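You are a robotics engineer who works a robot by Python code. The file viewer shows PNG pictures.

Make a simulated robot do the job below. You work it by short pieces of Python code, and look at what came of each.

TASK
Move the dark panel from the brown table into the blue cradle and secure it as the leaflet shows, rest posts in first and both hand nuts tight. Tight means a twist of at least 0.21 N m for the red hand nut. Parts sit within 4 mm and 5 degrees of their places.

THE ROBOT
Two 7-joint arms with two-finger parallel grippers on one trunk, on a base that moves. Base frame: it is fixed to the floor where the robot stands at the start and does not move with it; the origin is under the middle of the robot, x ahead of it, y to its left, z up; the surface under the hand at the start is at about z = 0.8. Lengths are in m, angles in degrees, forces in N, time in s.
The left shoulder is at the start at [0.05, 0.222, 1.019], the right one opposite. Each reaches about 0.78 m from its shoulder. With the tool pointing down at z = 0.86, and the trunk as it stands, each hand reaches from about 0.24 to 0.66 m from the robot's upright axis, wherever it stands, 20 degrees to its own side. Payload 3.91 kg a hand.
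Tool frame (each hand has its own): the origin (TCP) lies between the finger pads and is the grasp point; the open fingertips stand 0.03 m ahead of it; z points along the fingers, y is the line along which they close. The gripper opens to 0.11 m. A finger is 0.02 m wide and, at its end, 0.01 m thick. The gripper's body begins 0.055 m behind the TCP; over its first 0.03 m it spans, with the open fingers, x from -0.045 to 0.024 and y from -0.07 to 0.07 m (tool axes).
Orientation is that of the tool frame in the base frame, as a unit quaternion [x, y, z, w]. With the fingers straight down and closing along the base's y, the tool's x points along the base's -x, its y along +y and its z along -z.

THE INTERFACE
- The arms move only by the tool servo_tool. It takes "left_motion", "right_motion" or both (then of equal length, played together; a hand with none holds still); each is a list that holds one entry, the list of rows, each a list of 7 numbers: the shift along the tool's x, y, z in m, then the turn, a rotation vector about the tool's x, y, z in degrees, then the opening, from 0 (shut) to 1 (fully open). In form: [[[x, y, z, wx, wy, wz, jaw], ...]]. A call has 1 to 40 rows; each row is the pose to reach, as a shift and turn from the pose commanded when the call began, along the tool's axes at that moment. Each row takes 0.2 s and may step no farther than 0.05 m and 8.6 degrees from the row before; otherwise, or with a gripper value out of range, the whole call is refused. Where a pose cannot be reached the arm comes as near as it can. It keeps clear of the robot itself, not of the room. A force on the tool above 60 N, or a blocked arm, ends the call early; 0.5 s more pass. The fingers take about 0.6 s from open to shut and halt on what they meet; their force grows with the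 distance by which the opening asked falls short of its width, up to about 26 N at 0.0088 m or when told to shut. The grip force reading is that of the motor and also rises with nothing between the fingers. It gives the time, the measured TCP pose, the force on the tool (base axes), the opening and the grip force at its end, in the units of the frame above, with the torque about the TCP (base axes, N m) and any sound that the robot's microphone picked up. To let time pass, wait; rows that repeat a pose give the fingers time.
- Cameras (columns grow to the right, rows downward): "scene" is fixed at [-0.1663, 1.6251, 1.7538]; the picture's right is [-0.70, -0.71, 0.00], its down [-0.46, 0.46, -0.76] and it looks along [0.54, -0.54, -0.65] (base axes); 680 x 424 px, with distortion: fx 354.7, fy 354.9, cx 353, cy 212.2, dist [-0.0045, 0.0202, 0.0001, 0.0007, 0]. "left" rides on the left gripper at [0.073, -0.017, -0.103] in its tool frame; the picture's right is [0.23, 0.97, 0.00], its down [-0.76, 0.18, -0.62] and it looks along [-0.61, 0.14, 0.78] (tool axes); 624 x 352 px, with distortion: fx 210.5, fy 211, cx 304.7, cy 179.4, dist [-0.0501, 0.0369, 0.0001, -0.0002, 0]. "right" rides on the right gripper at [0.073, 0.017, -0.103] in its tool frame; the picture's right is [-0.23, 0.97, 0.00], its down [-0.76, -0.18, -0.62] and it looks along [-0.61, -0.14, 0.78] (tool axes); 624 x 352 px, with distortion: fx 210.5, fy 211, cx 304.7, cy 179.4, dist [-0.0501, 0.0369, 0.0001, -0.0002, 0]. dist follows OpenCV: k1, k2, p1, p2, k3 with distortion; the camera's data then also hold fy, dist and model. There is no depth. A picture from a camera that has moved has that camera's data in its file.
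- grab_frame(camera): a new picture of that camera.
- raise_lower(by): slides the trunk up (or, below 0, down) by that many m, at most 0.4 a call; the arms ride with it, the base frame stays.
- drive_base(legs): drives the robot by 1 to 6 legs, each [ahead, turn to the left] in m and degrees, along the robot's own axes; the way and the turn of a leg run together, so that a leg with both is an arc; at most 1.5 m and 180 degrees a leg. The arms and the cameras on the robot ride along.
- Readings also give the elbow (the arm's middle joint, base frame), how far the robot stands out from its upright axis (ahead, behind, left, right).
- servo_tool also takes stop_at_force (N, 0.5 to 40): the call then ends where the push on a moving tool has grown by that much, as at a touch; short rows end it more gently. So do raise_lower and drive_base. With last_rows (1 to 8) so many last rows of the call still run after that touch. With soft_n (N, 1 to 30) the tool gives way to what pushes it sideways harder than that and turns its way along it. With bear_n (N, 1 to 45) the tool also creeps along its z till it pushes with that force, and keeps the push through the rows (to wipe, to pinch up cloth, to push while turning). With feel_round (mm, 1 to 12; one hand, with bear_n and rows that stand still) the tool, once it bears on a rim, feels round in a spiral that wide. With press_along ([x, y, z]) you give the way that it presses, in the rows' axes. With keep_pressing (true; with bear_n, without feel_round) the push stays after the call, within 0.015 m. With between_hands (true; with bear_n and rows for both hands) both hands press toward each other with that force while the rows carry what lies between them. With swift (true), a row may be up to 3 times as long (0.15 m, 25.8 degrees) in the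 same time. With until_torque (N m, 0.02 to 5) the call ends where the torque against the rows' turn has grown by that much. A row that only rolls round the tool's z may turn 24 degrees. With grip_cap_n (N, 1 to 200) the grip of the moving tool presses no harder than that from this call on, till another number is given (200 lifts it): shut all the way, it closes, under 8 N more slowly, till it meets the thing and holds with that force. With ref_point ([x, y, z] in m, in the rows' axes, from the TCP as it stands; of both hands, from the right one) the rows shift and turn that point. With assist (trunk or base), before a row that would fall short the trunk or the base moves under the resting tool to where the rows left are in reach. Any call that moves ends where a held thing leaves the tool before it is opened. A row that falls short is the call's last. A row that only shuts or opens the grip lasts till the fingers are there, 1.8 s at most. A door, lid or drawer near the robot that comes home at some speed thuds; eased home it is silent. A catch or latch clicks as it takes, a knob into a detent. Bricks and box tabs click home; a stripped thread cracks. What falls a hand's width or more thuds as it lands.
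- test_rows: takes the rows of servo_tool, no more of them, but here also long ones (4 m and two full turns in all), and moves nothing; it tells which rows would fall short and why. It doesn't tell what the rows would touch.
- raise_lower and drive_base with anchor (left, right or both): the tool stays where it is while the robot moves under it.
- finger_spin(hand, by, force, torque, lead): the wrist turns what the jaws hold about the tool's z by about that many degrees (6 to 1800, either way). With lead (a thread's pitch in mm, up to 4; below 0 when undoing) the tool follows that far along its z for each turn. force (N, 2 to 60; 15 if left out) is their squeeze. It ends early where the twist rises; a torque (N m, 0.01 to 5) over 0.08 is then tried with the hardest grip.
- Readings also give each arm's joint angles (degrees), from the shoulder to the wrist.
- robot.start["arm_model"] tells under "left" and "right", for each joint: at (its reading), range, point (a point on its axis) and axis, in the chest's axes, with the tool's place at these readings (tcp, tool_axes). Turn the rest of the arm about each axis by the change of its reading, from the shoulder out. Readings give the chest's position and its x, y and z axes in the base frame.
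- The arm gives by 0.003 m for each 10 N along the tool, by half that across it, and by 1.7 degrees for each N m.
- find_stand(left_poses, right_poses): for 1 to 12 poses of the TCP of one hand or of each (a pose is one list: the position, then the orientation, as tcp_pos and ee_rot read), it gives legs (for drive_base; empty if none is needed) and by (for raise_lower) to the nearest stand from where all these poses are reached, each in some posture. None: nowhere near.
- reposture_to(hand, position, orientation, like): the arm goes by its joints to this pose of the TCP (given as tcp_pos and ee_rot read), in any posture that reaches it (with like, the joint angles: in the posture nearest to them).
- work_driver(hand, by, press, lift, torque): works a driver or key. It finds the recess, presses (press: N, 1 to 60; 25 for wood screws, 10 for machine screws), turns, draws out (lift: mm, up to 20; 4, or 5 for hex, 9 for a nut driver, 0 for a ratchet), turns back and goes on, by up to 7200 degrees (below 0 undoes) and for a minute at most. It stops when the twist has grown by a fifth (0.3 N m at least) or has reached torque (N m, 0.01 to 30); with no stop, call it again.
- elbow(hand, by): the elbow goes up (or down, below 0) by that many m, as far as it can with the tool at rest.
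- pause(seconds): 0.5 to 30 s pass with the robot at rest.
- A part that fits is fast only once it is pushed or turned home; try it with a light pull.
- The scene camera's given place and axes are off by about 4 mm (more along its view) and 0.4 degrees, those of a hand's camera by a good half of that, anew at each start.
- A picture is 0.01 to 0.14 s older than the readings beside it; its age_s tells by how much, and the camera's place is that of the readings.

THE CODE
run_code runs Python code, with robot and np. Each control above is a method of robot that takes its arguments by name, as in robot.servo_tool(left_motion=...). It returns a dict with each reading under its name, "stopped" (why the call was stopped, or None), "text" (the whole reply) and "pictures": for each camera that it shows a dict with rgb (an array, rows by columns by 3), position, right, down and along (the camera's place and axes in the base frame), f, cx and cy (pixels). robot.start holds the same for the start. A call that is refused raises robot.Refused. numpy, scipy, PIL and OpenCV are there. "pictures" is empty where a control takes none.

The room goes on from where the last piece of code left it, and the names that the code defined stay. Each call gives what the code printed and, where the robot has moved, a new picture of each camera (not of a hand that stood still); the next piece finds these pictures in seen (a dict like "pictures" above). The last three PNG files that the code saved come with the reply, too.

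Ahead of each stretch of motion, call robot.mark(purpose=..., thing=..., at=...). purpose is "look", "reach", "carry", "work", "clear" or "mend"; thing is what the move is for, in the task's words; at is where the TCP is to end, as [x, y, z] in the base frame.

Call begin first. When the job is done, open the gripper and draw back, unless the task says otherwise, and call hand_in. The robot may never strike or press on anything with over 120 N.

Request:
begin()

```text
The code runs in /workdir/runs/start0.
clock: 0.0
left_tcp_pos: [0.4273, 0.2611, 1.1785]
left_ee_rot: [-0.001, 1.0, -0.001, 0.001]
left_contact_force: [-0.6, -0.2, 0.5]
left_wrist_torque: [0.0, 0.03, 0.01]
left_gripper_width: 0.1102
left_grip_force: 0.1
left_joint angles: [-32.1, 146.7, 60.9, 65.5, 130.1, -115.2, 28.9]
left_elbow: [0.1986, 0.37, 1.2347]
right_tcp_pos: [0.3978, -0.0646, 1.1705]
right_ee_rot: [0.001, 1.0, 0.001, 0.0]
right_contact_force: [0.0, -0.5, 0.2]
right_wrist_torque: [0.03, -0.01, 0.05]
right_gripper_width: 0.1102
right_grip_force: 0.1
right_joint angles: [135.0, 14.7, -91.0, 66.4, -51.8, 115.2, -119.8]
right_elbow: [0.2604, -0.2772, 1.2293]
trunk travel left (down, up): [-0.261, 0.221]
robot x, y, heading: [0.0013, 0.0002, -0.1]
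stands out: [0.473, 0.293, 0.443, 0.341]
chest position: [0.0003, -0.0001, 1.02]
chest axes: [[1.0, 0.0, 0.0], [0.0, 1.0, 0.0], [0.0, 0.0, 1.0]]
at 0 s; pictures: scene, right, left
```

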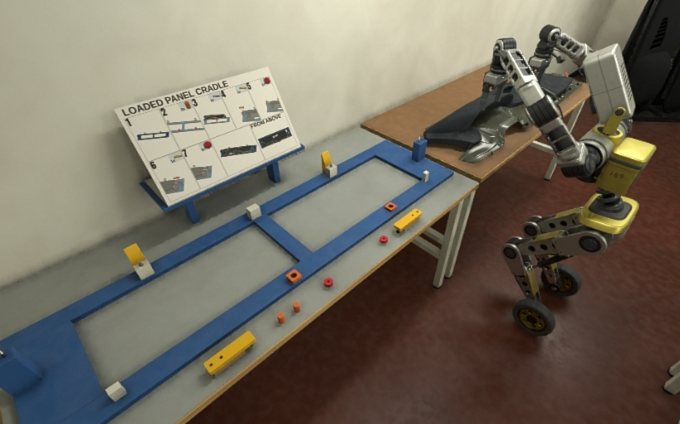

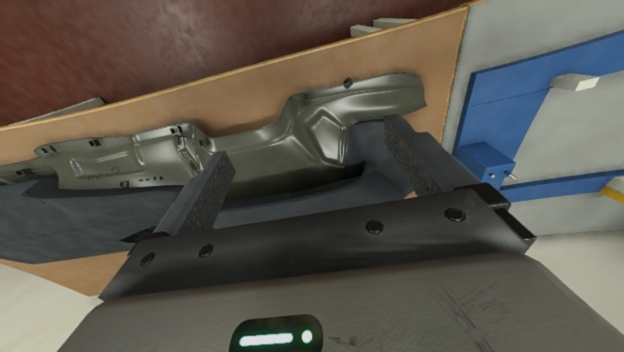

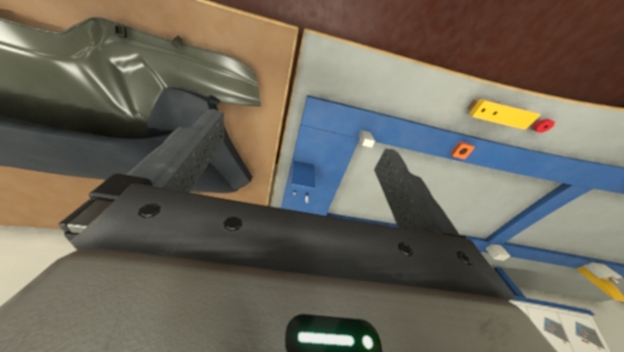

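```python
import cv2, os
from PIL import Image
print(robot.start.keys())
P=robot.start['pictures']
for k,v in P.items():
    print(k,{a:(b if a!='rgb' else b.shape) for a,b in v.items()})
print(robot.start['arm_model'])
def crop(pic,x0,y0,x1,y1,s,name):
    im=Image.fromarray(pic['rgb'] if isinstance(pic,dict) else pic).crop((x0,y0,x1,y1)).resize((int((x1-x0)*s),int((y1-y0)*s)),Image.BICUBIC); im.save(name)
crop(P['scene'],105,55,315,215,6,'a.png')
crop(P['scene'],360,10,660,210,4.5,'b.png')
crop(P['scene'],0,120,480,424,3,'c.png')
print(os.listdir('.'))
```

```text
dict_keys(['stopped', 'text', 'clock', 'left_tcp_pos', 'left_ee_rot', 'left_contact_force', 'left_wrist_torque', 'left_gripper_width', 'left_grip_force', 'left_joint angles', 'left_elbow', 'right_tcp_pos', 'right_ee_rot', 'right_contact_force', 'right_wrist_torque', 'right_gripper_width', 'right_grip_force', 'right_joint angles', 'right_elbow', 'trunk travel left (down, up)', 'robot x, y, heading', 'stands out', 'chest position', 'chest axes', 'pictures', 'arm_model'])
scene {'position': array([-0.1663,  1.6251,  1.7538]), 'right': array([-0.7038, -0.7104,  0.    ]), 'down': array([-0.4603,  0.456 , -0.7617]), 'along': array([ 0.5411, -0.5361, -0.6479]), 'f': 354.7, 'cx': 353.0, 'cy': 212.2, 'fy': 354.9, 'dist': array([-0.0045,  0.0202,  0.0001,  0.0007,  0.    ]), 'model': 'radial', 'age_s': 0.028, 'rgb': (424, 680, 3)}
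right {'position': array([ 0.3257, -0.0469,  1.273 ]), 'right': array([0.229 , 0.9734, 0.001 ]), 'down': array([ 0.7609, -0.1796,  0.6235]), 'along': array([ 0.6072, -0.142 , -0.7818]), 'f': 210.5, 'cx': 304.7, 'cy': 179.4, 'fy': 211.0, 'dist': array([-0.0501,  0.0369,  0.0001, -0.0002,  0.    ]), 'model': 'radial', 'age_s': 0.024, 'rgb': (352, 624, 3)}
left {'position': array([0.3524, 0.2446, 1.281 ]), 'right': array([-0.2285,  0.9736, -0.0012]), 'down': array([0.7595, 0.179 , 0.6254]), 'along': array([ 0.6091,  0.142 , -0.7803]), 'f': 210.5, 'cx': 304.7, 'cy': 179.4, 'fy': 211.0, 'dist': array([-0.0501,  0.0369,  0.0001, -0.0002,  0.    ]), 'model': 'radial', 'age_s': 0.025, 'rgb': (352, 624, 3)}
{'left': {'at': [-32.13, 146.67, 60.9, 65.52, 130.12, -115.17, 28.91], 'range': [[-66.0, 170.0], [-23.0, 147.0], [-147.0, 147.0], [2.0, 144.0], [-164.0, 164.0], [-115.0, 115.0], [-172.0, 172.0]], 'point': [[0.05, 0.1578, 0.0], [0.05, 0.2222, 0.0], [0.0897, 0.2713, 0.0632], [0.1956, 0.3712, 0.2135], [0.2711, 0.347, 0.2646], [0.4261, 0.2614, 0.3484], [0.4262, 0.2614, 0.2934]], 'axis': [[0.0, -1.0, 0.0], [0.8468, 0.0, -0.5319], [-0.4444, -0.5495, -0.7075], [0.5978, 0.4063, -0.691], [-0.7914, 0.4368, -0.4277], [-0.4831, -0.8756, -0.0003], [-0.0025, 0.0011, 1.0]], 'slides': [False, False, False, False, False, False, False], 'tcp': [0.4266, 0.2612, 0.1584], 'tool_axes': [[-1.0, -0.0004, -0.0025], [-0.0004, 1.0, -0.0011], [0.0025, -0.0011, -1.0]]}, 'right': {'at': [134.96, 14.67, -91.0, 66.39, -51.77, 115.16, -119.75], 'range': [[-66.0, 170.0], [-23.0, 147.0], [-147.0, 147.0], [2.0, 144.0], [-164.0, 164.0], [-115.0, 115.0], [-172.0, 172.0]], 'point': [[0.05, -0.1578, 0.0], [0.05, -0.2222, 0.0], [0.1111, -0.2449, 0.061], [0.2575, -0.2783, 0.2068], [0.31, -0.2183, 0.2573], [0.398, -0.0646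, 0.3408], [0.3981, -0.0646, 0.2858]], 'axis': [[0.0, -1.0, 0.0], [0.7067, 0.0, -0.7076], [0.6845, -0.2533, 0.6836], [-0.7034, 0.0169, 0.7106], [0.4496, 0.7848, 0.4265], [-0.8677, 0.4971, 0.0001], [0.0006, 0.0013, -1.0]], 'slides': [False, False, False, False, False, False, False], 'tcp': [0.3982, -0.0644, 0.1508], 'tool_axes': [[-1.0, 0.0009, -0.0006], [0.0009, 1.0, 0.0013], [0.0006, 0.0013, -1.0]]}}
['now.json', '.link', '.new', 'a.png', '.mark', 'c.png', '.shown', 'printed.txt', 'pics', 'b.png']
at 0 s; pictures: a.png, b.png, c.png
```

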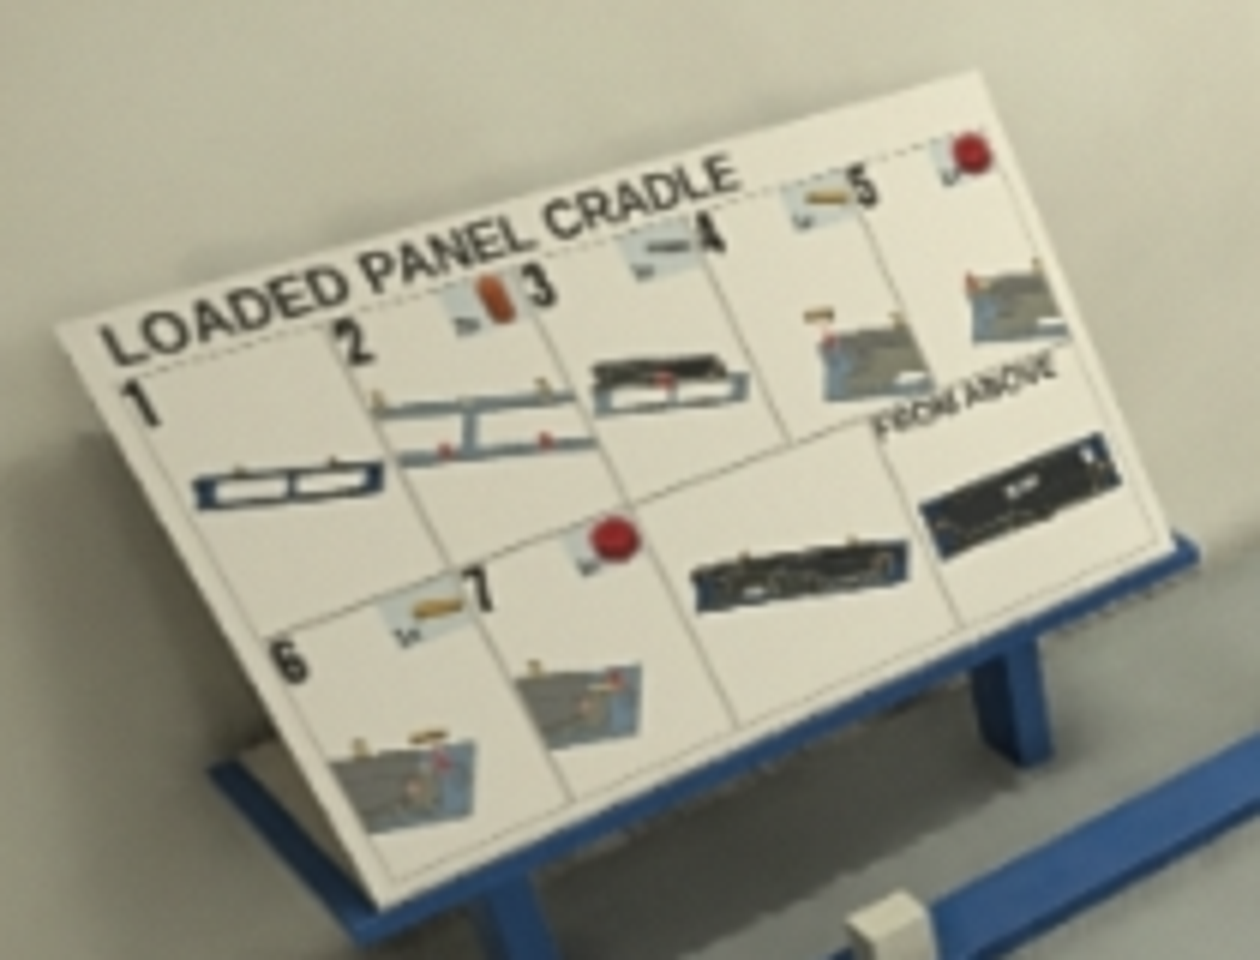

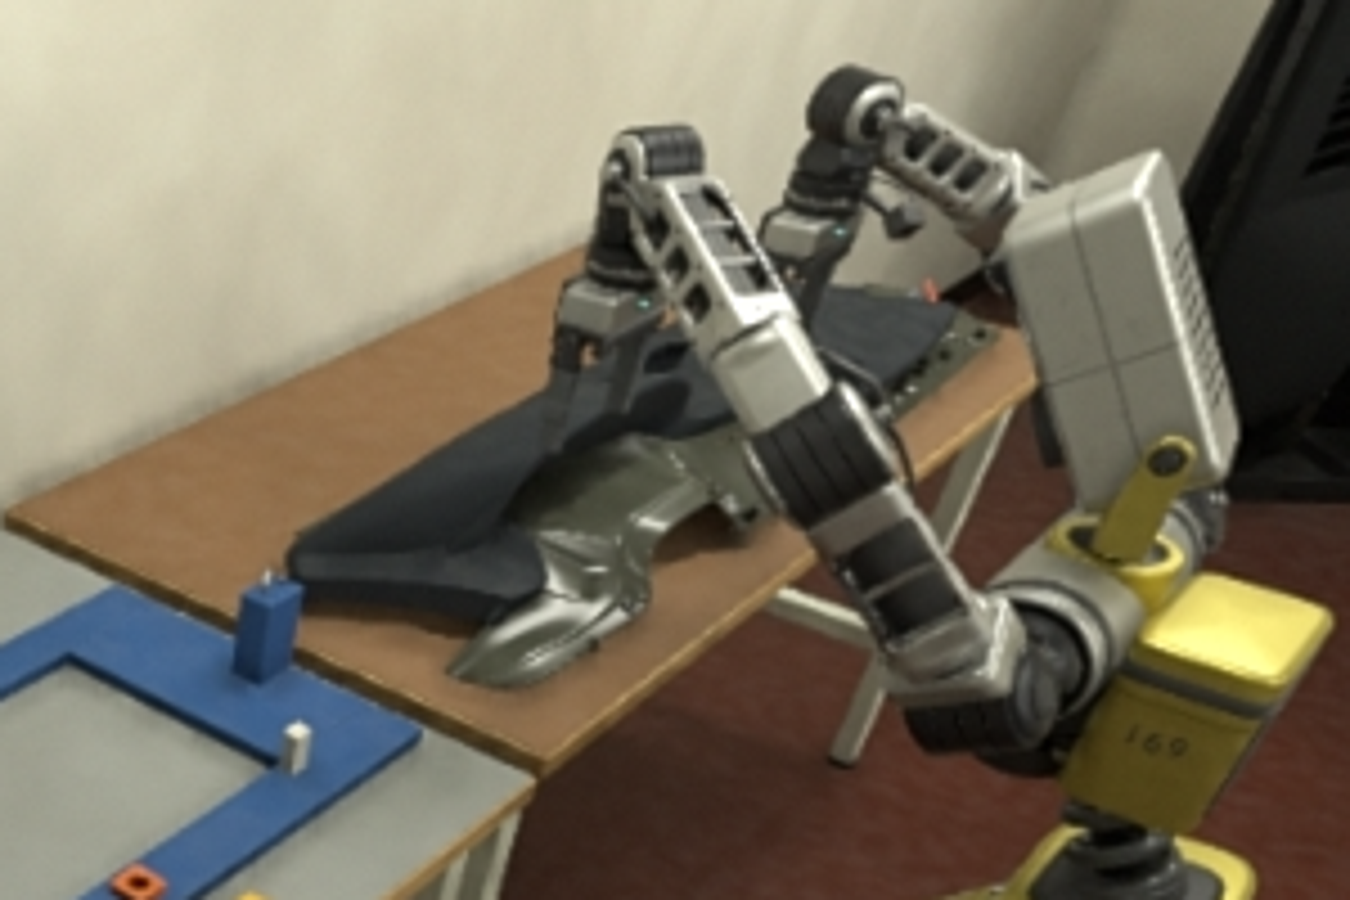

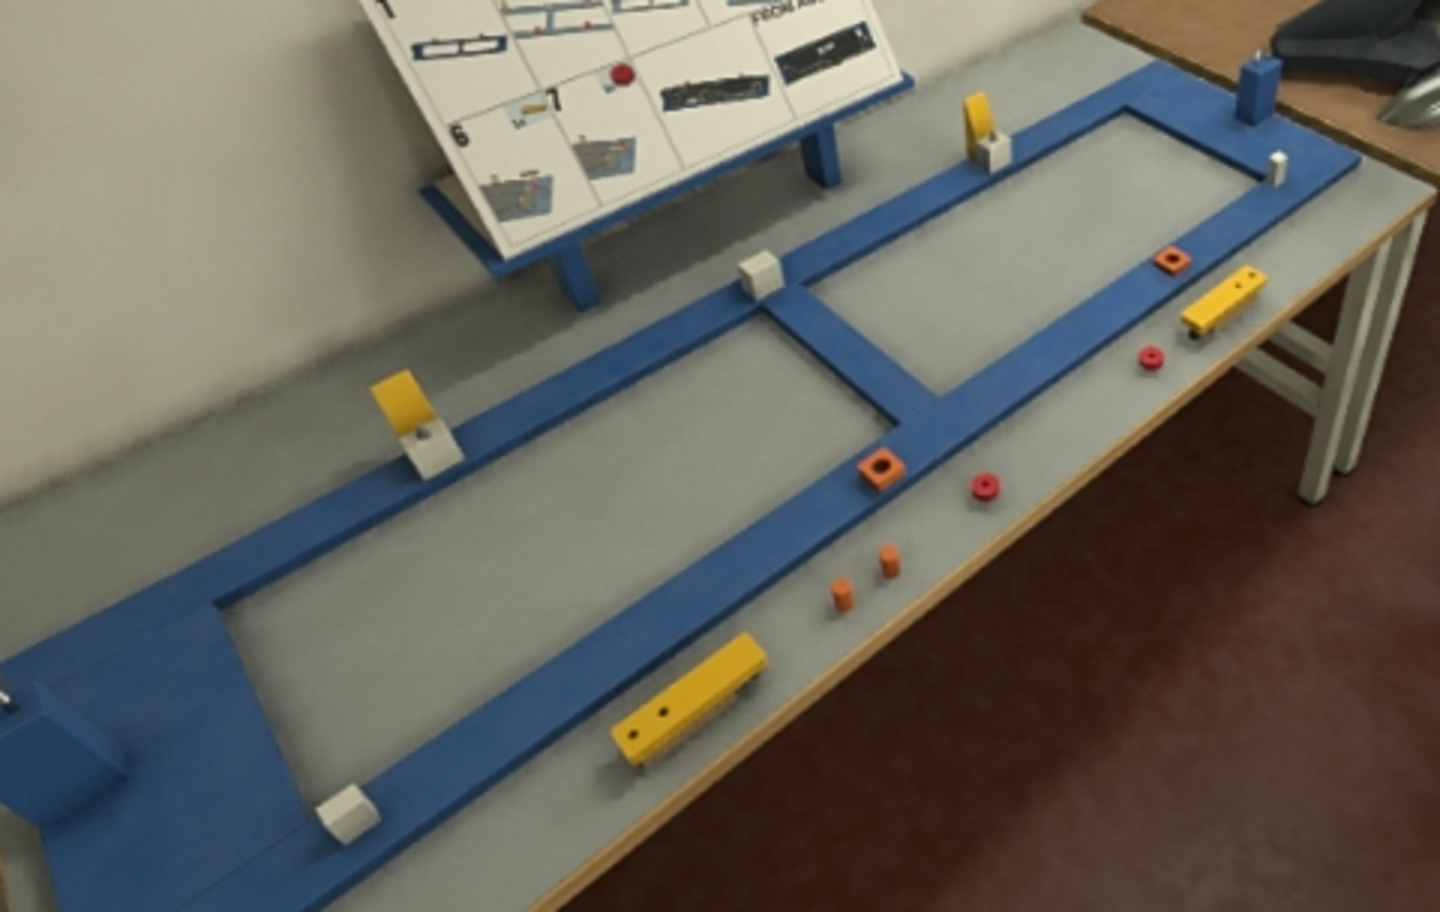

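```python
from scipy.spatial.transform import Rotation as R
from PIL import ImageDraw
def Kmat(p): return np.array([[p['f'],0,p['cx']],[0,p['fy'],p['cy']],[0,0,1.]])
def Rc(p):
    M=np.array([p['right'],p['down'],p['along']],float); u,s,vt=np.linalg.svd(M); return u@vt
def proj(p,X):
    X=np.atleast_2d(np.array(X,float)); c=(X-p['position'])@Rc(p).T
    x=c[:,0]/c[:,2]; y=c[:,1]/c[:,2]; k1,k2,p1,p2,k3=p['dist']; r2=x*x+y*y
    d=1+k1*r2+k2*r2**2+k3*r2**3
    xd=x*d+2*p1*x*y+p2*(r2+2*x*x); yd=y*d+p1*(r2+2*y*y)+2*p2*x*y
    out=np.stack([p['f']*xd+p['cx'],p['fy']*yd+p['cy']],1); out[c[:,2]<=0]=-1e4
    return out
def ray(p,uv):
    n=cv2.undistortPointsIter(np.array(uv,float).reshape(-1,1,2),Kmat(p),np.array(p['dist'],float),None,None,(3,100,1e-9)).reshape(-1,2)
    d=np.c_[n,np.ones(len(n))]@Rc(p); return d/np.linalg.norm(d,axis=1,keepdims=True)
def onz(p,uv,z):
    d=ray(p,uv); t=(z-p['position'][2])/d[:,2]; o=p['position']+d*t[:,None]; return o[0] if len(o)==1 else o
def tri(obs):
    A=np.zeros((3,3)); b=np.zeros(3)
    for p,uv in obs:
        d=ray(p,uv)[0]; M=np.eye(3)-np.outer(d,d); A+=M; b+=M@p['position']
    X=np.linalg.solve(A,b)
    return X,[np.round(proj(p,X)[0]-uv,1) for p,uv in obs]
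def ortho(p,x0,x1,y0,y1,z,res,name,grid=0.05):
    # up = +x, left=+y
    xs=np.arange(x1,x0,-res); ys=np.arange(y1,y0,-res)
    Y,X=np.meshgrid(ys,xs); uv=proj(p,np.c_[X.ravel(),Y.ravel(),np.full(X.size,z)]).astype(np.float32)
    im=cv2.remap(p['rgb'],uv[:,0].reshape(X.shape),uv[:,1].reshape(X.shape),cv2.INTER_CUBIC)
    im=Image.fromarray(im); d=ImageDraw.Draw(im,'RGBA')
    if grid:
        for x in np.arange(np.ceil(x0/grid)*grid,x1,grid):
            r=(x1-x)/res; d.line([(0,r),(im.size[0],r)],fill=(255,255,255,50)); d.text((2,r),'%.3f'%x,fill=(0,255,0,255))
        for y in np.arange(np.ceil(y0/grid)*grid,y1,grid):
            c=(y1-y)/res; d.line([(c,0),(c,im.size[1])],fill=(255,255,255,50)); d.text((c+1,2),'%.3f'%y,fill=(0,255,0,255))
    if name: im.save(name)
    return im
def crop(pic,x0,y0,x1,y1,s,name,pts=None,step=10):
    a=pic['rgb'] if isinstance(pic,dict) else pic
    M=np.array([[s,0,-x0*s],[0,s,-y0*s]],float)
    im=Image.fromarray(cv2.warpAffine(a,M,(int((x1-x0)*s),int((y1-y0)*s)),flags=cv2.INTER_CUBIC)); d=ImageDraw.Draw(im,'RGBA')
    if step:
        for x in range(int(np.ceil(x0/step)*step),int(x1),step):
            d.line([((x-x0)*s,0),((x-x0)*s,8)],fill=(0,255,0,255)); d.text(((x-x0)*s+2,8),str(x),fill=(0,255,0,255))
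        for y in range(int(np.ceil(y0/step)*step),int(y1),step):
            d.line([(0,(y-y0)*s),(8,(y-y0)*s)],fill=(0,255,0,255)); d.text((10,(y-y0)*s-5),str(y),fill=(0,255,0,255))
    if pts is not None:
        for u,v in pts:
            u=(u-x0)*s; v=(v-y0)*s; d.line([(u-5,v),(u+5,v)],fill=(0,255,255,255)); d.line([(u,v-5),(u,v+5)],fill=(0,255,255,255))
    if name: im.save(name)
    return im
np.set_printoptions(precision=4,suppress=True,linewidth=160)
S0,L0,R0=P['scene'],P['left'],P['right']
print('table corner',tri([(S0,(478.5,183)),(L0,(304,29)),(R0,(470,6))]))
print('cradle corner',tri([(S0,(453,172)),(L0,(307.5,96)),(R0,(472,73))]))
print('socket',tri([(S0,(390.5,206)),(L0,(463.5,151))]))
print('nut',tri([(S0,(383.5,238.5)),(L0,(545,126))]))
crop(L0,270,60,590,290,4.5,'a.png')
crop(R0,0,40,470,300,3.2,'b.png',step=20)
crop(L0,0,0,330,230,4.4,'c.png',step=20)
```

```text
table corner (array([0.3826, 0.2488, 0.7778]), [array([0.4, 0.1]), array([-0.5,  3.6]), array([ 0.8, -3.3])])
cradle corner (array([0.5024, 0.2806, 0.7916]), [array([0.8, 1.1]), array([-2.2,  2.1]), array([ 2.8, -0.3])])
socket (array([0.5322, 0.7106, 0.8156]), [array([0.5, 0.5]), array([-0.2,  1.1])])
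nut (array([0.4345, 0.8634, 0.8011]), [array([0.5, 0.4]), array([-0.4,  1.2])])
at 0 s; pictures: a.png, b.png, c.png
```

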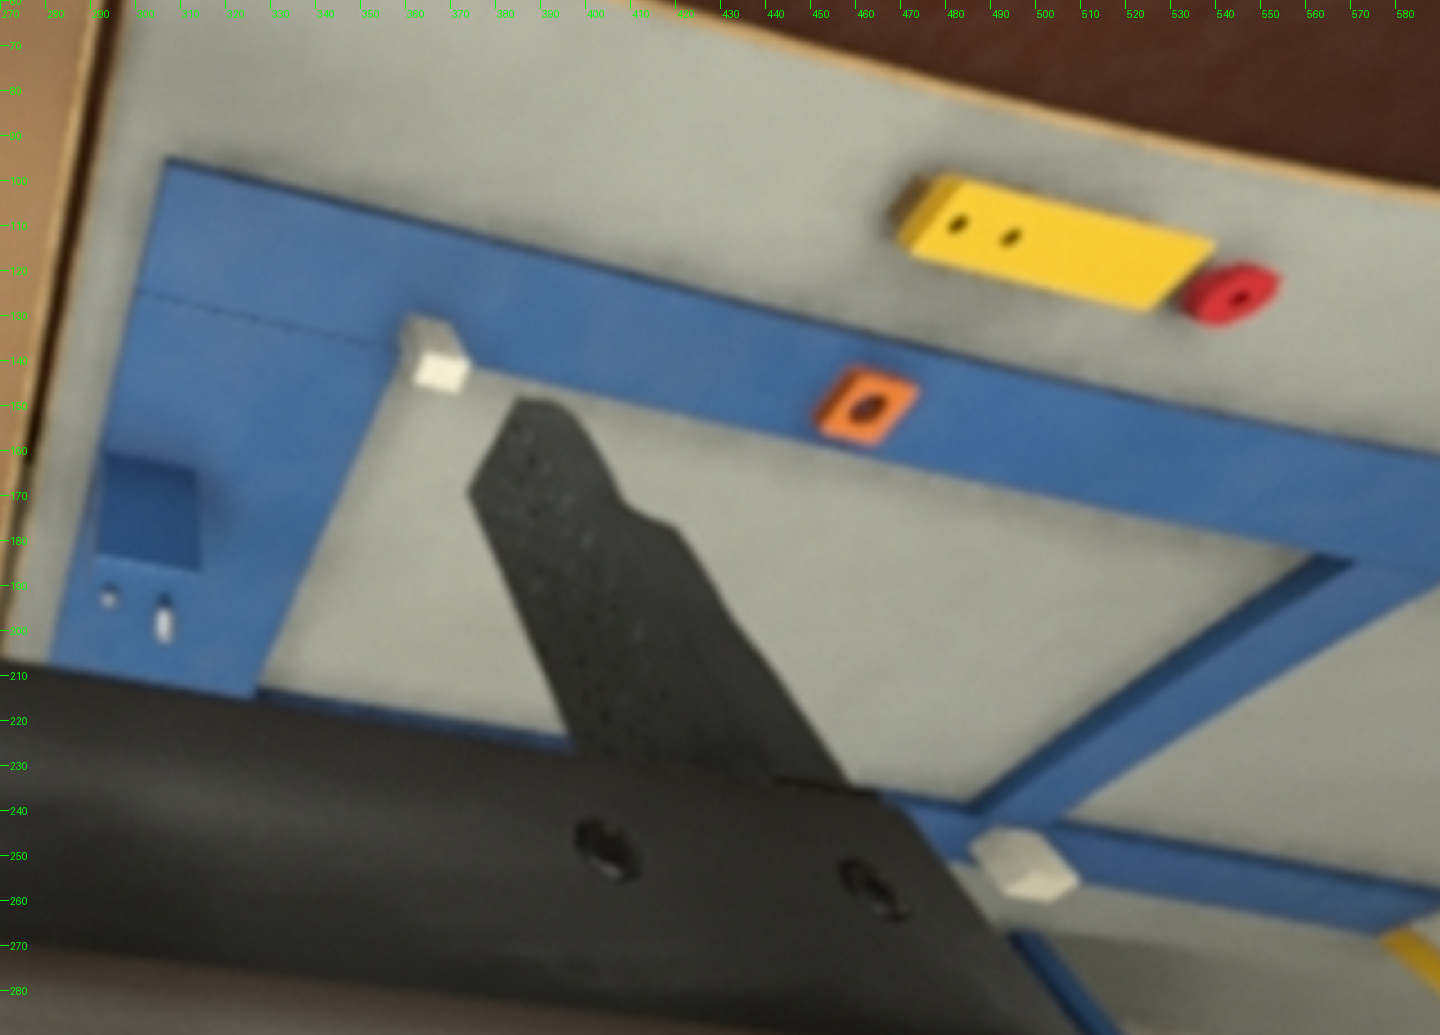

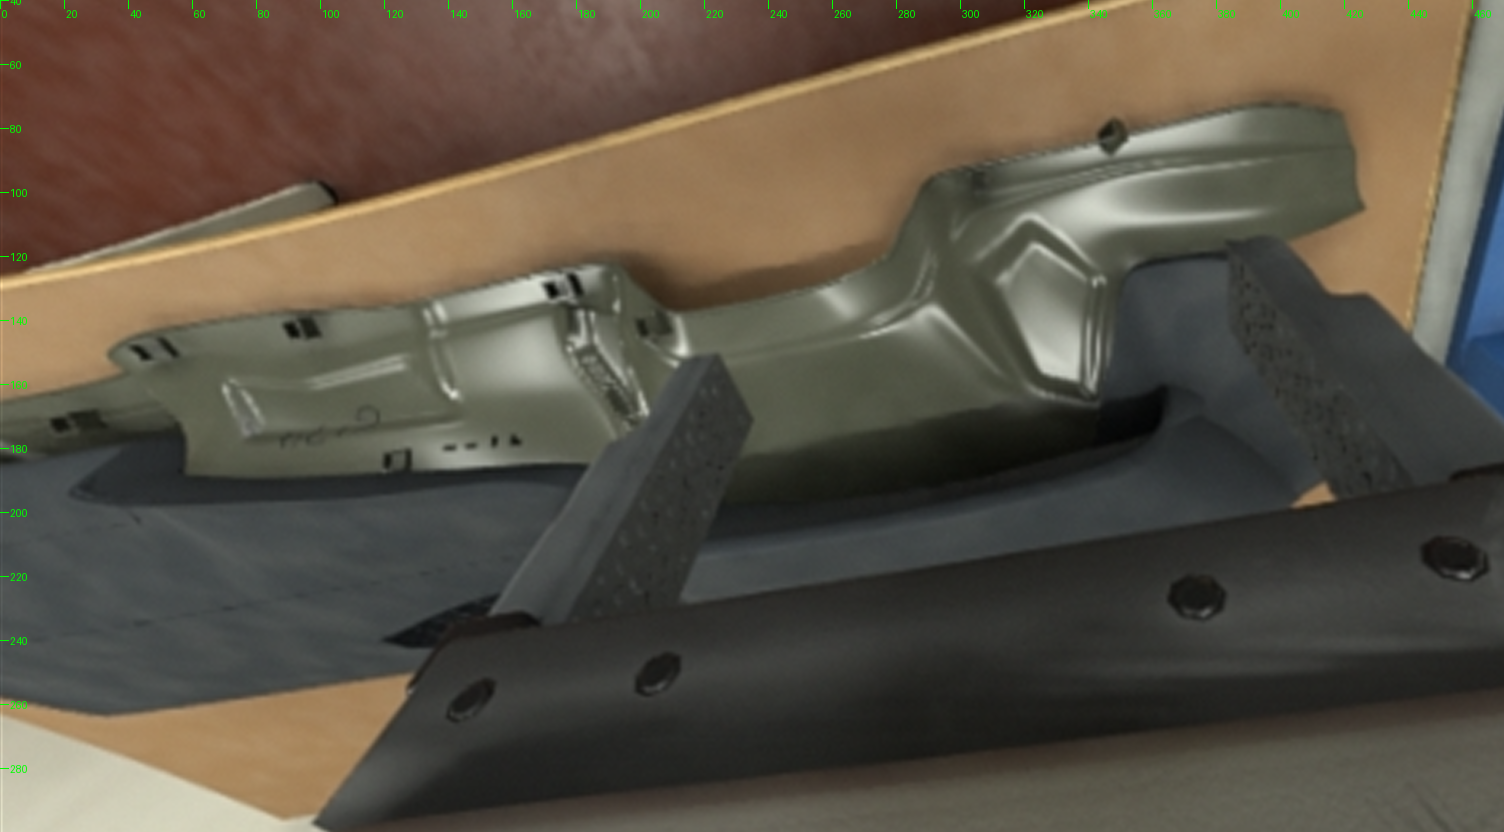

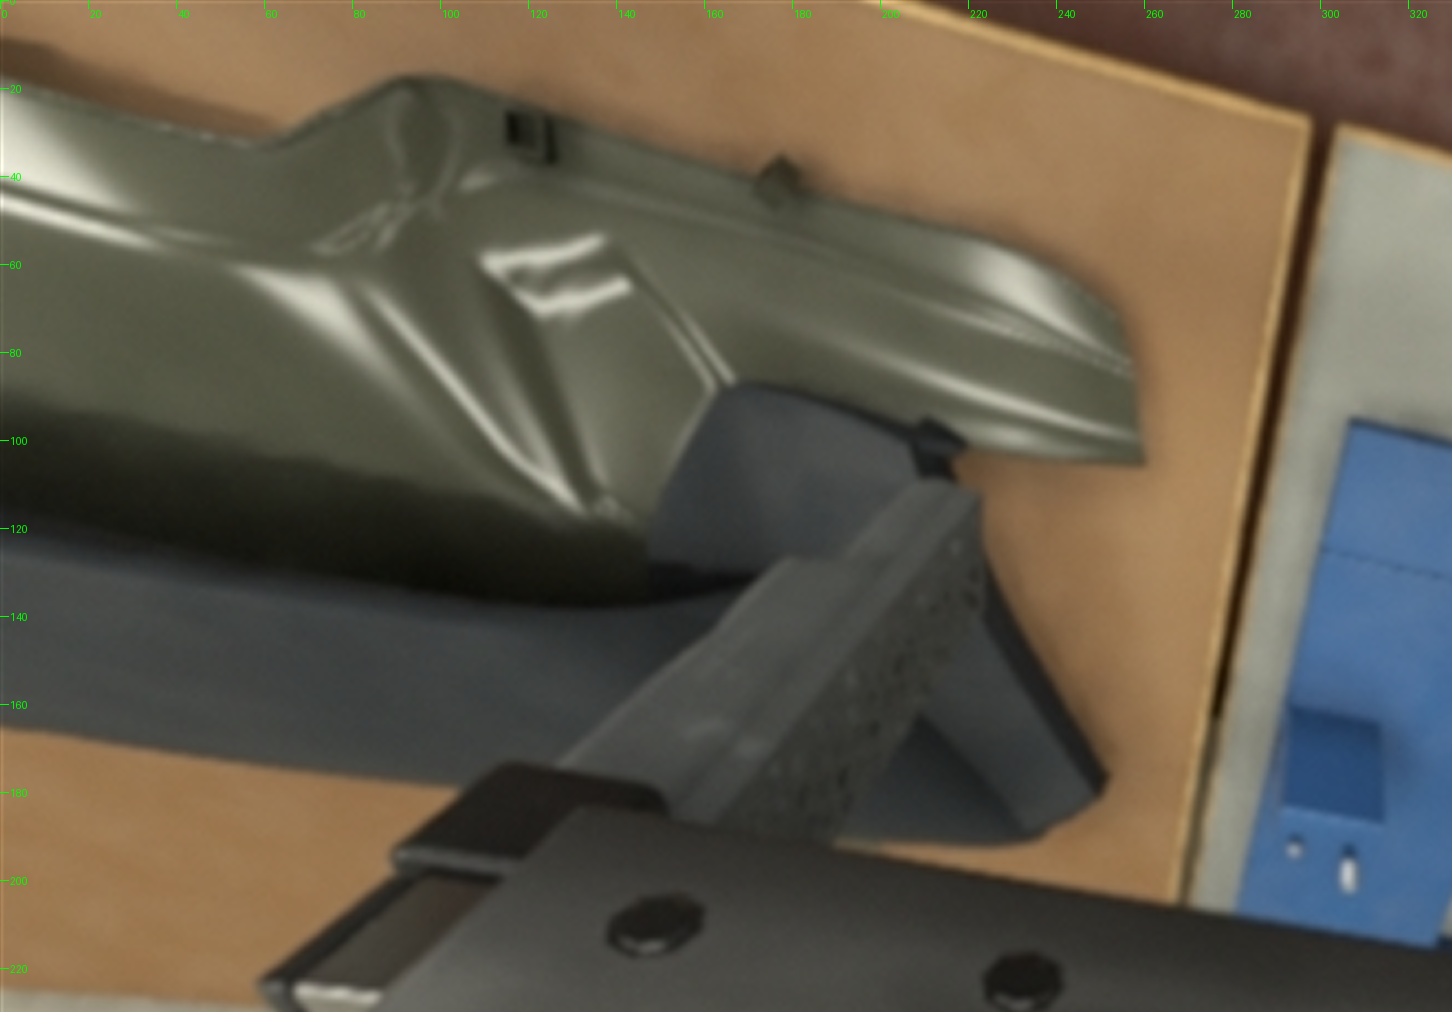

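```python
ortho(S0,0.3,1.2,0.1,2.1,0.81,0.00125,'a.png',0.1)
ortho(R0,0.3,1.2,-1.5,0.4,0.85,0.00125,'b.png',0.1)
src=np.float32([[114.0,108.5],[267.7,66.3],[301,146],[168,206]]); dst=np.float32([[0,0],[1500,0],[1500,900],[0,900]])
H=cv2.getPerspectiveTransform(src,dst)
fr=[robot.grab_frame(camera='scene')['pictures']['scene']['rgb'].astype(float) for i in range(6)]
Sav=np.mean(fr,0).astype(np.uint8)
Image.fromarray(cv2.warpPerspective(Sav,H,(1500,900),flags=cv2.INTER_LANCZOS4)).save('c.png')
```

```text
at 0 s; pictures: a.png, b.png, c.png
```

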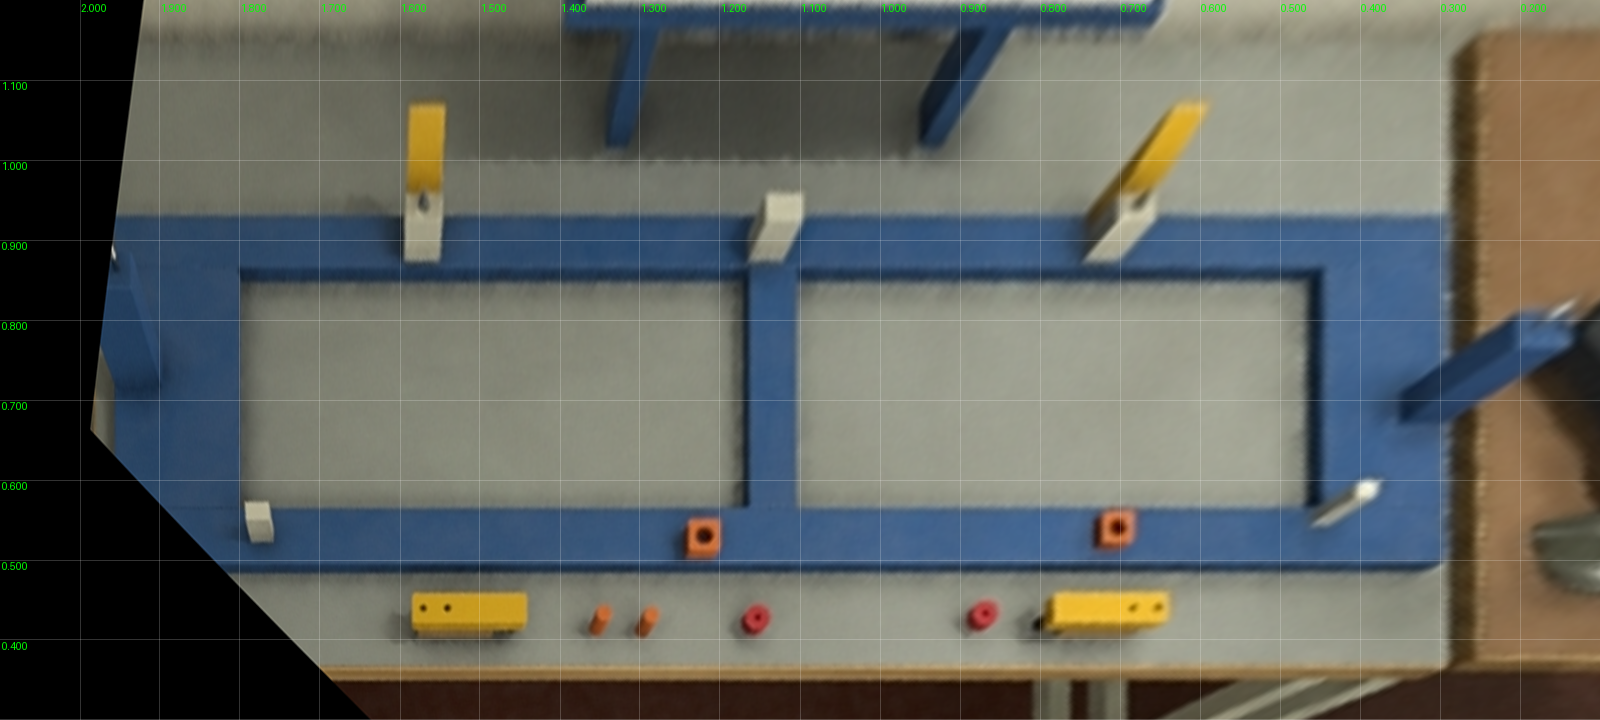

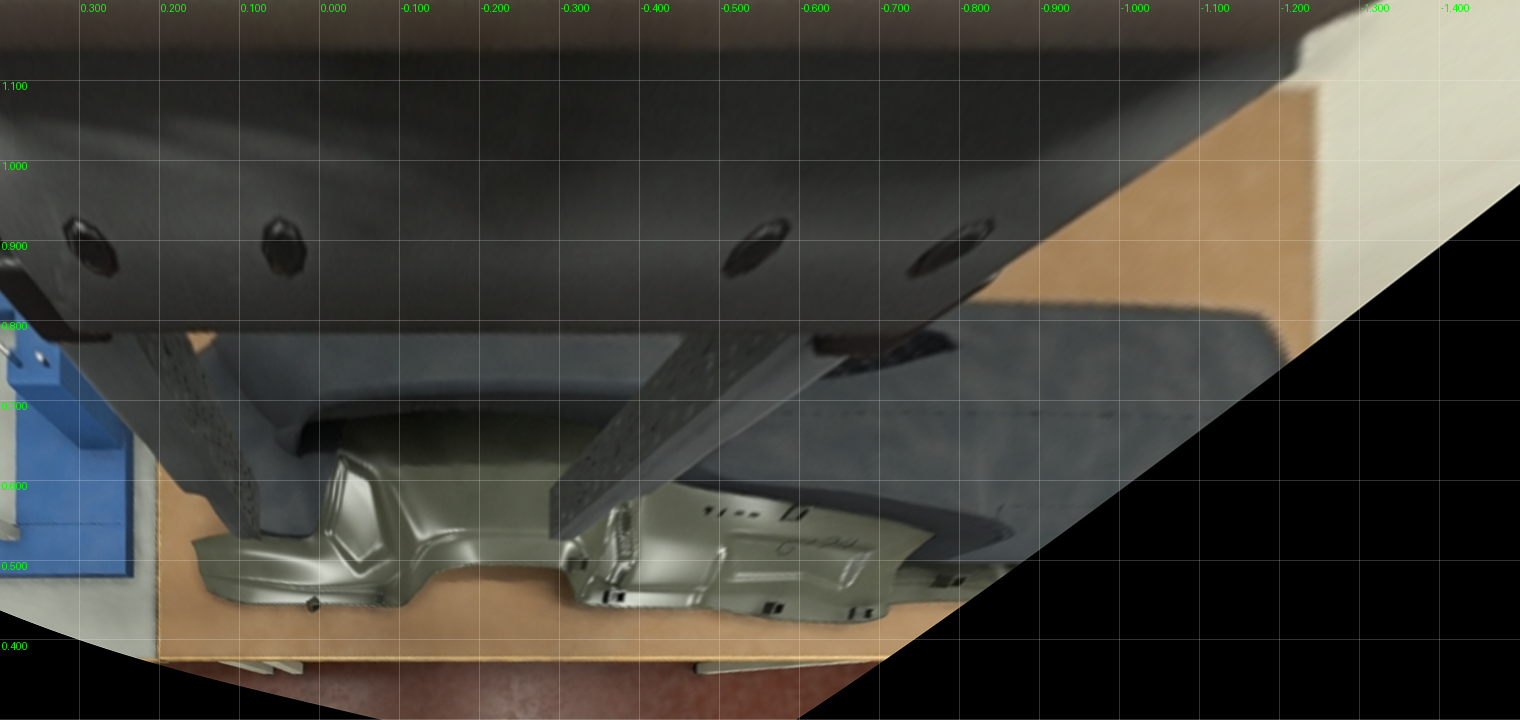

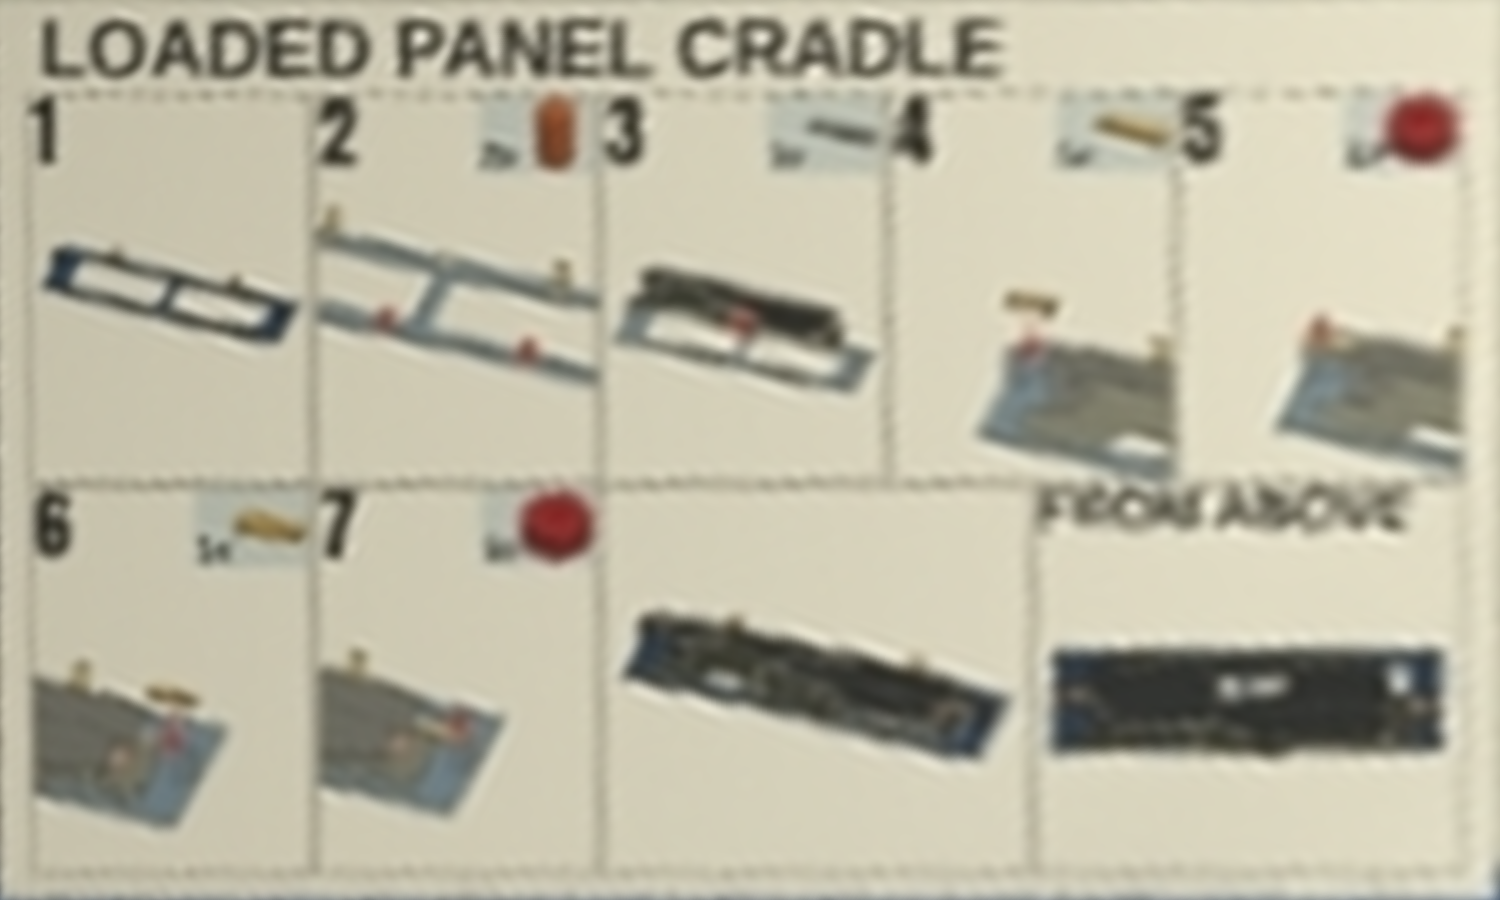

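```python
Sa=dict(S0); Sa['rgb']=Sav
def mosaic(ims,cols,name):
    w=max(i.size[0] for i in ims); h=max(i.size[1] for i in ims); rows=(len(ims)+cols-1)//cols
    M=Image.new('RGB',(w*cols,h*rows))
    for k,i in enumerate(ims): M.paste(i,((k%cols)*w,(k//cols)*h))
    M.save(name)
mosaic([crop(Sa,115,236,165,286,10,None),crop(Sa,305,140,355,190,10,None),crop(Sa,265,288,315,338,10,None),crop(Sa,280,255,340,305,8.3,None),crop(Sa,198,325,262,385,7.8,None),crop(Sa,375,197,425,247,10,None)],3,'a.png')
crop(Sa,490,30,680,350,3.5,'b.png',pts=proj(Sa,[[0,0,0],[0,0.2,0],[0.1,0.2,0],[0.2,0.2,0],[0.3,0.2,0],[0,0,1.02],[0.05,0.222,1.02],[0.1,0.1,1.02],[0.1,0.1,0.8],[0.2,0.15,0.4],[0.3,0.15,0.4]]),step=20)
AM=robot.start['arm_model']
def fk(h,q,full=False):
    m=AM[h]; T=np.eye(4); pts=[]; axs=[]
    for i in range(7):
        a=np.array(m['axis'][i]); a=a/np.linalg.norm(a); p=np.array(m['point'][i])
        pts.append(T[:3,:3]@p+T[:3,3]); axs.append(T[:3,:3]@a)
        th=np.radians(q[i]-m['at'][i]); K=np.array([[0,-a[2],a[1]],[a[2],0,-a[0]],[-a[1],a[0],0]])
        Ri=np.eye(3)+np.sin(th)*K+(1-np.cos(th))*K@K
        Ti=np.eye(4); Ti[:3,:3]=Ri; Ti[:3,3]=p-Ri@p; T=T@Ti
    pos=T[:3,:3]@np.array(m['tcp'])+T[:3,3]; Rm=T[:3,:3]@np.array(m['tool_axes']).T
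    return (pos,Rm,np.array(pts),np.array(axs)) if full else (pos,Rm)
for h in ('left','right'):
    print(h,*fk(h,[0,0,0,0,0,0,0],True),sep='\n')
print([a for a in dir(robot) if not a.startswith('_')])
```

```text
left
[ 0.05    0.222  -0.7757]
[[-1.     -0.      0.0001]
 [ 0.      1.     -0.0001]
 [-0.0001 -0.0001 -1.    ]]
[[ 0.05    0.1578  0.    ]
 [ 0.05    0.2222  0.    ]
 [ 0.05    0.2222 -0.0893]
 [ 0.0699  0.2221 -0.2976]
 [ 0.0499  0.2222 -0.3898]
 [ 0.0499  0.2221 -0.5857]
 [ 0.0499  0.2221 -0.6407]]
[[ 0.     -1.      0.    ]
 [ 1.      0.     -0.0001]
 [ 0.0001  0.      1.    ]
 [ 0.0001 -1.      0.    ]
 [-0.      0.0001  1.    ]
 [ 0.     -1.      0.0001]
 [-0.0001  0.0001  1.    ]]
right
[ 0.0501 -0.2223 -0.7756]
[[-1.     -0.0002  0.0001]
 [-0.0002  1.     -0.0001]
 [-0.0001 -0.0001 -1.    ]]
[[ 0.05   -0.1578  0.    ]
 [ 0.05   -0.2222  0.    ]
 [ 0.05   -0.2223 -0.0893]
 [ 0.07   -0.2224 -0.2976]
 [ 0.05   -0.2223 -0.3898]
 [ 0.0501 -0.2224 -0.5856]
 [ 0.0501 -0.2223 -0.6406]]
[[ 0.     -1.      0.    ]
 [-1.      0.     -0.0001]
 [ 0.     -0.     -1.    ]
 [ 0.     -1.      0.    ]
 [ 0.     -0.0001 -1.    ]
 [ 0.     -1.      0.0001]
 [ 0.0001 -0.0001 -1.    ]]
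['Refused', 'start']
at 0 s; pictures: a.png, b.png
```

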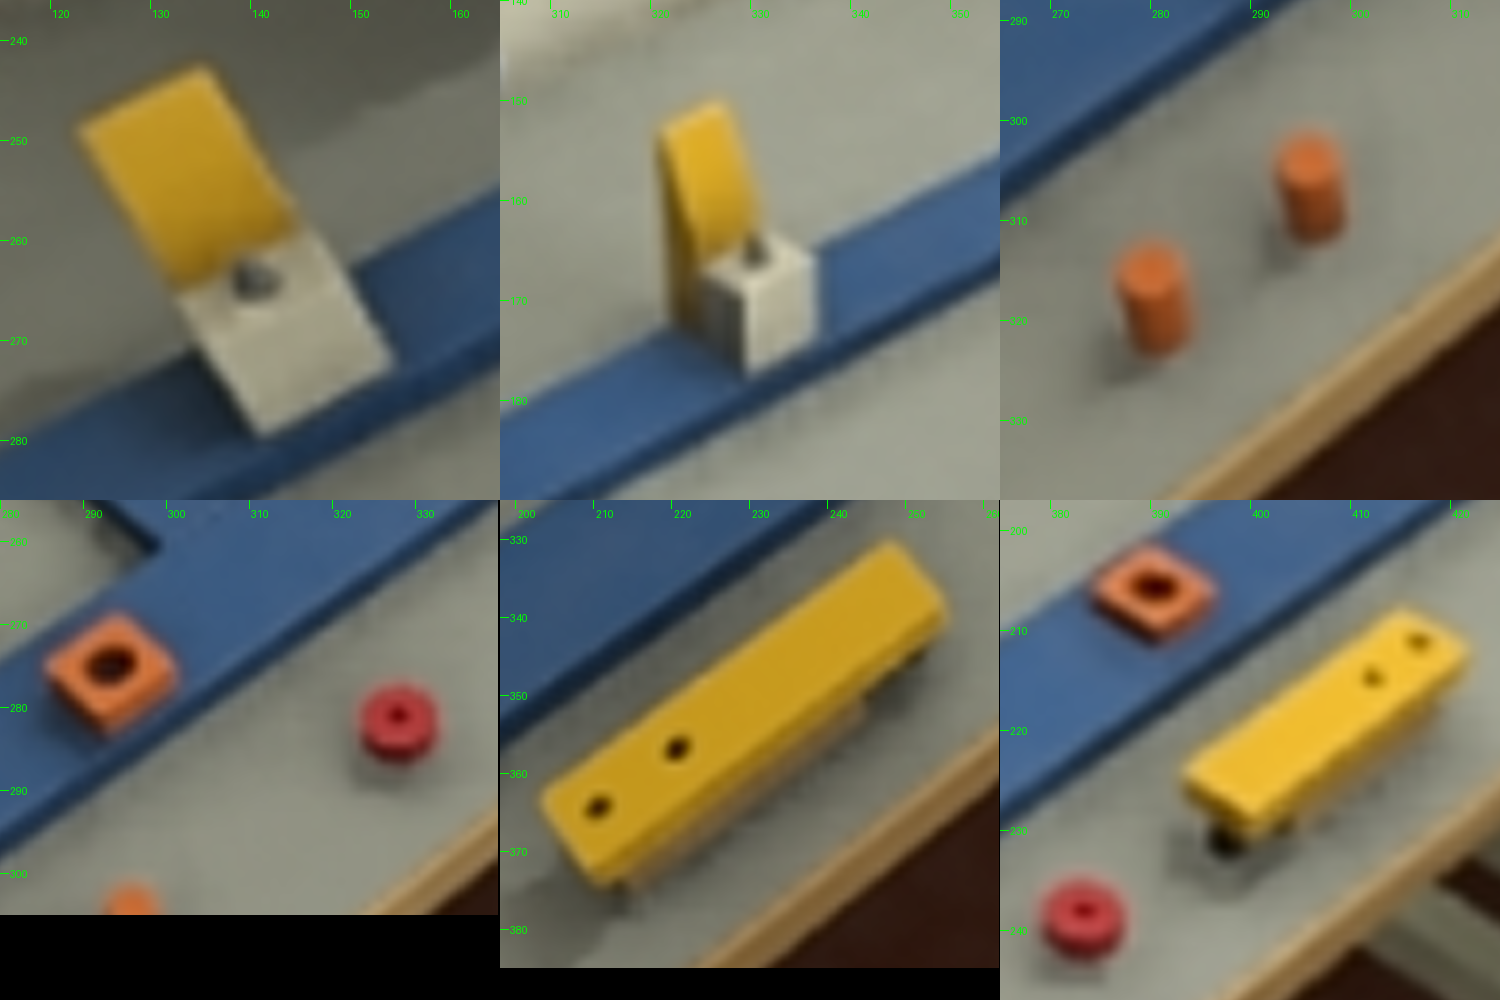

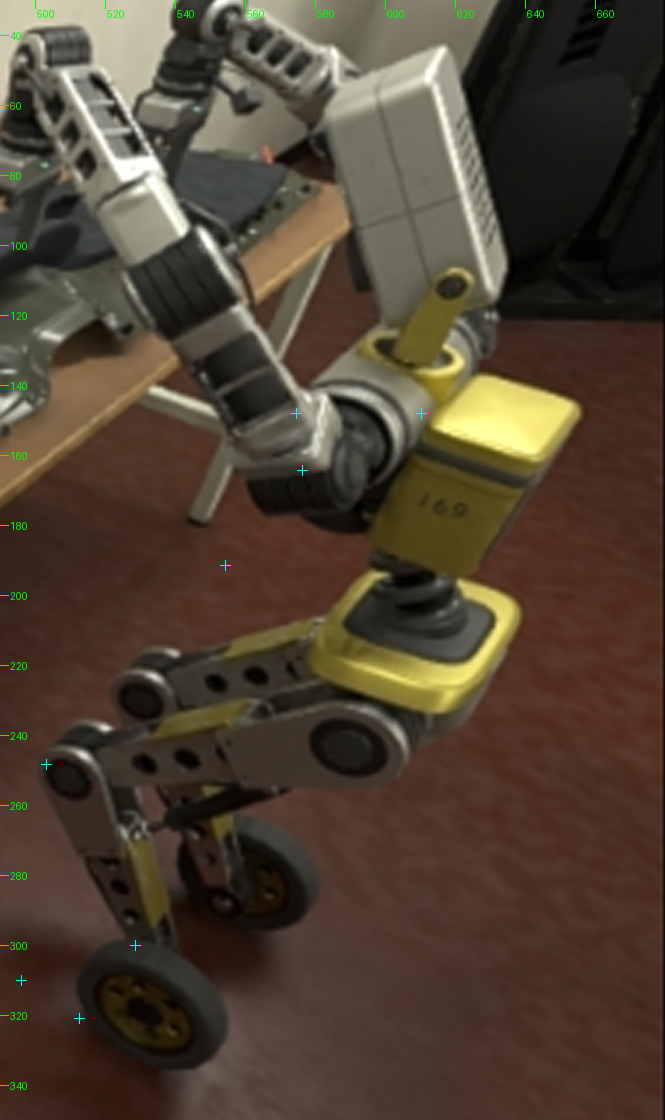

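```python
print('obst',onz(S0,[(667,388),(676,362),(640,122),(680,122)],0))
ST=dict(robot.start)
PICS={'S0':Sa,'L0':L0,'R0':R0}
def upd(r,show=True):
    for k,v in r.items():
        if k not in('pictures','text'): ST[k]=v
    if show: print(r['text'])
    return r
def snap(tag,cams=('scene','left','right'),n=1):
    for c in cams:
        fs=[robot.grab_frame(camera=c)['pictures'][c] for i in range(n)]
        p=dict(fs[-1]); p['rgb']=np.mean([f['rgb'].astype(float) for f in fs],0).round().astype(np.uint8)
        if c!='scene':
            p['tcp']=np.array(ST[c+'_tcp_pos']); p['rot']=np.array(ST[c+'_ee_rot'])
        p['cam']=c
        PICS[c[0].upper()+str(tag)]=p
robot.mark(purpose='reach',thing='rest posts',at=[0.42,1.35,0.82])
r=upd(robot.drive_base(legs=[[0,90]]))
snap(1)
```

```text
obst [[-0.6747  0.0209  0.    ]
 [-0.6761 -0.1626  0.    ]
 [ 0.19   -3.073   0.    ]
 [-0.1023 -3.3527  0.    ]]
clock: 4.1
left_tcp_pos: [-0.253, 0.4315, 1.1774]
left_ee_rot: [-0.701, 0.713, 0.001, 0.003]
left_contact_force: [0.7, 0.2, 0.1]
left_wrist_torque: [-0.05, 0.03, 0.02]
left_gripper_width: 0.1102
left_grip_force: 0.1
left_joint angles: [-32.1, 146.6, 60.9, 65.6, 130.2, -115.1, 29.0]
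left_elbow: [-0.3671, 0.2008, 1.2335]
right_tcp_pos: [0.0722, 0.3974, 1.1699]
right_ee_rot: [-0.7, 0.714, 0.0, 0.0]
right_contact_force: [-0.2, 1.2, 0.9]
right_wrist_torque: [-0.03, -0.03, -0.03]
right_gripper_width: 0.1102
right_grip_force: 0.0
right_joint angles: [134.9, 14.6, -90.9, 66.4, -51.8, 115.2, -119.7]
right_elbow: [0.2838, 0.2545, 1.2254]
trunk travel left (down, up): [-0.261, 0.221]
robot x, y, heading: [-0.0021, 0.0013, 88.9]
stands out: [0.472, 0.293, 0.443, 0.341]
chest position: [0.0003, -0.0001, 1.02]
chest axes: [[0.0187, 0.9998, 0.0], [-0.9998, 0.0187, 0.0], [0.0, 0.0, 1.0]]
at 4 s; pictures: scene, right, left
```

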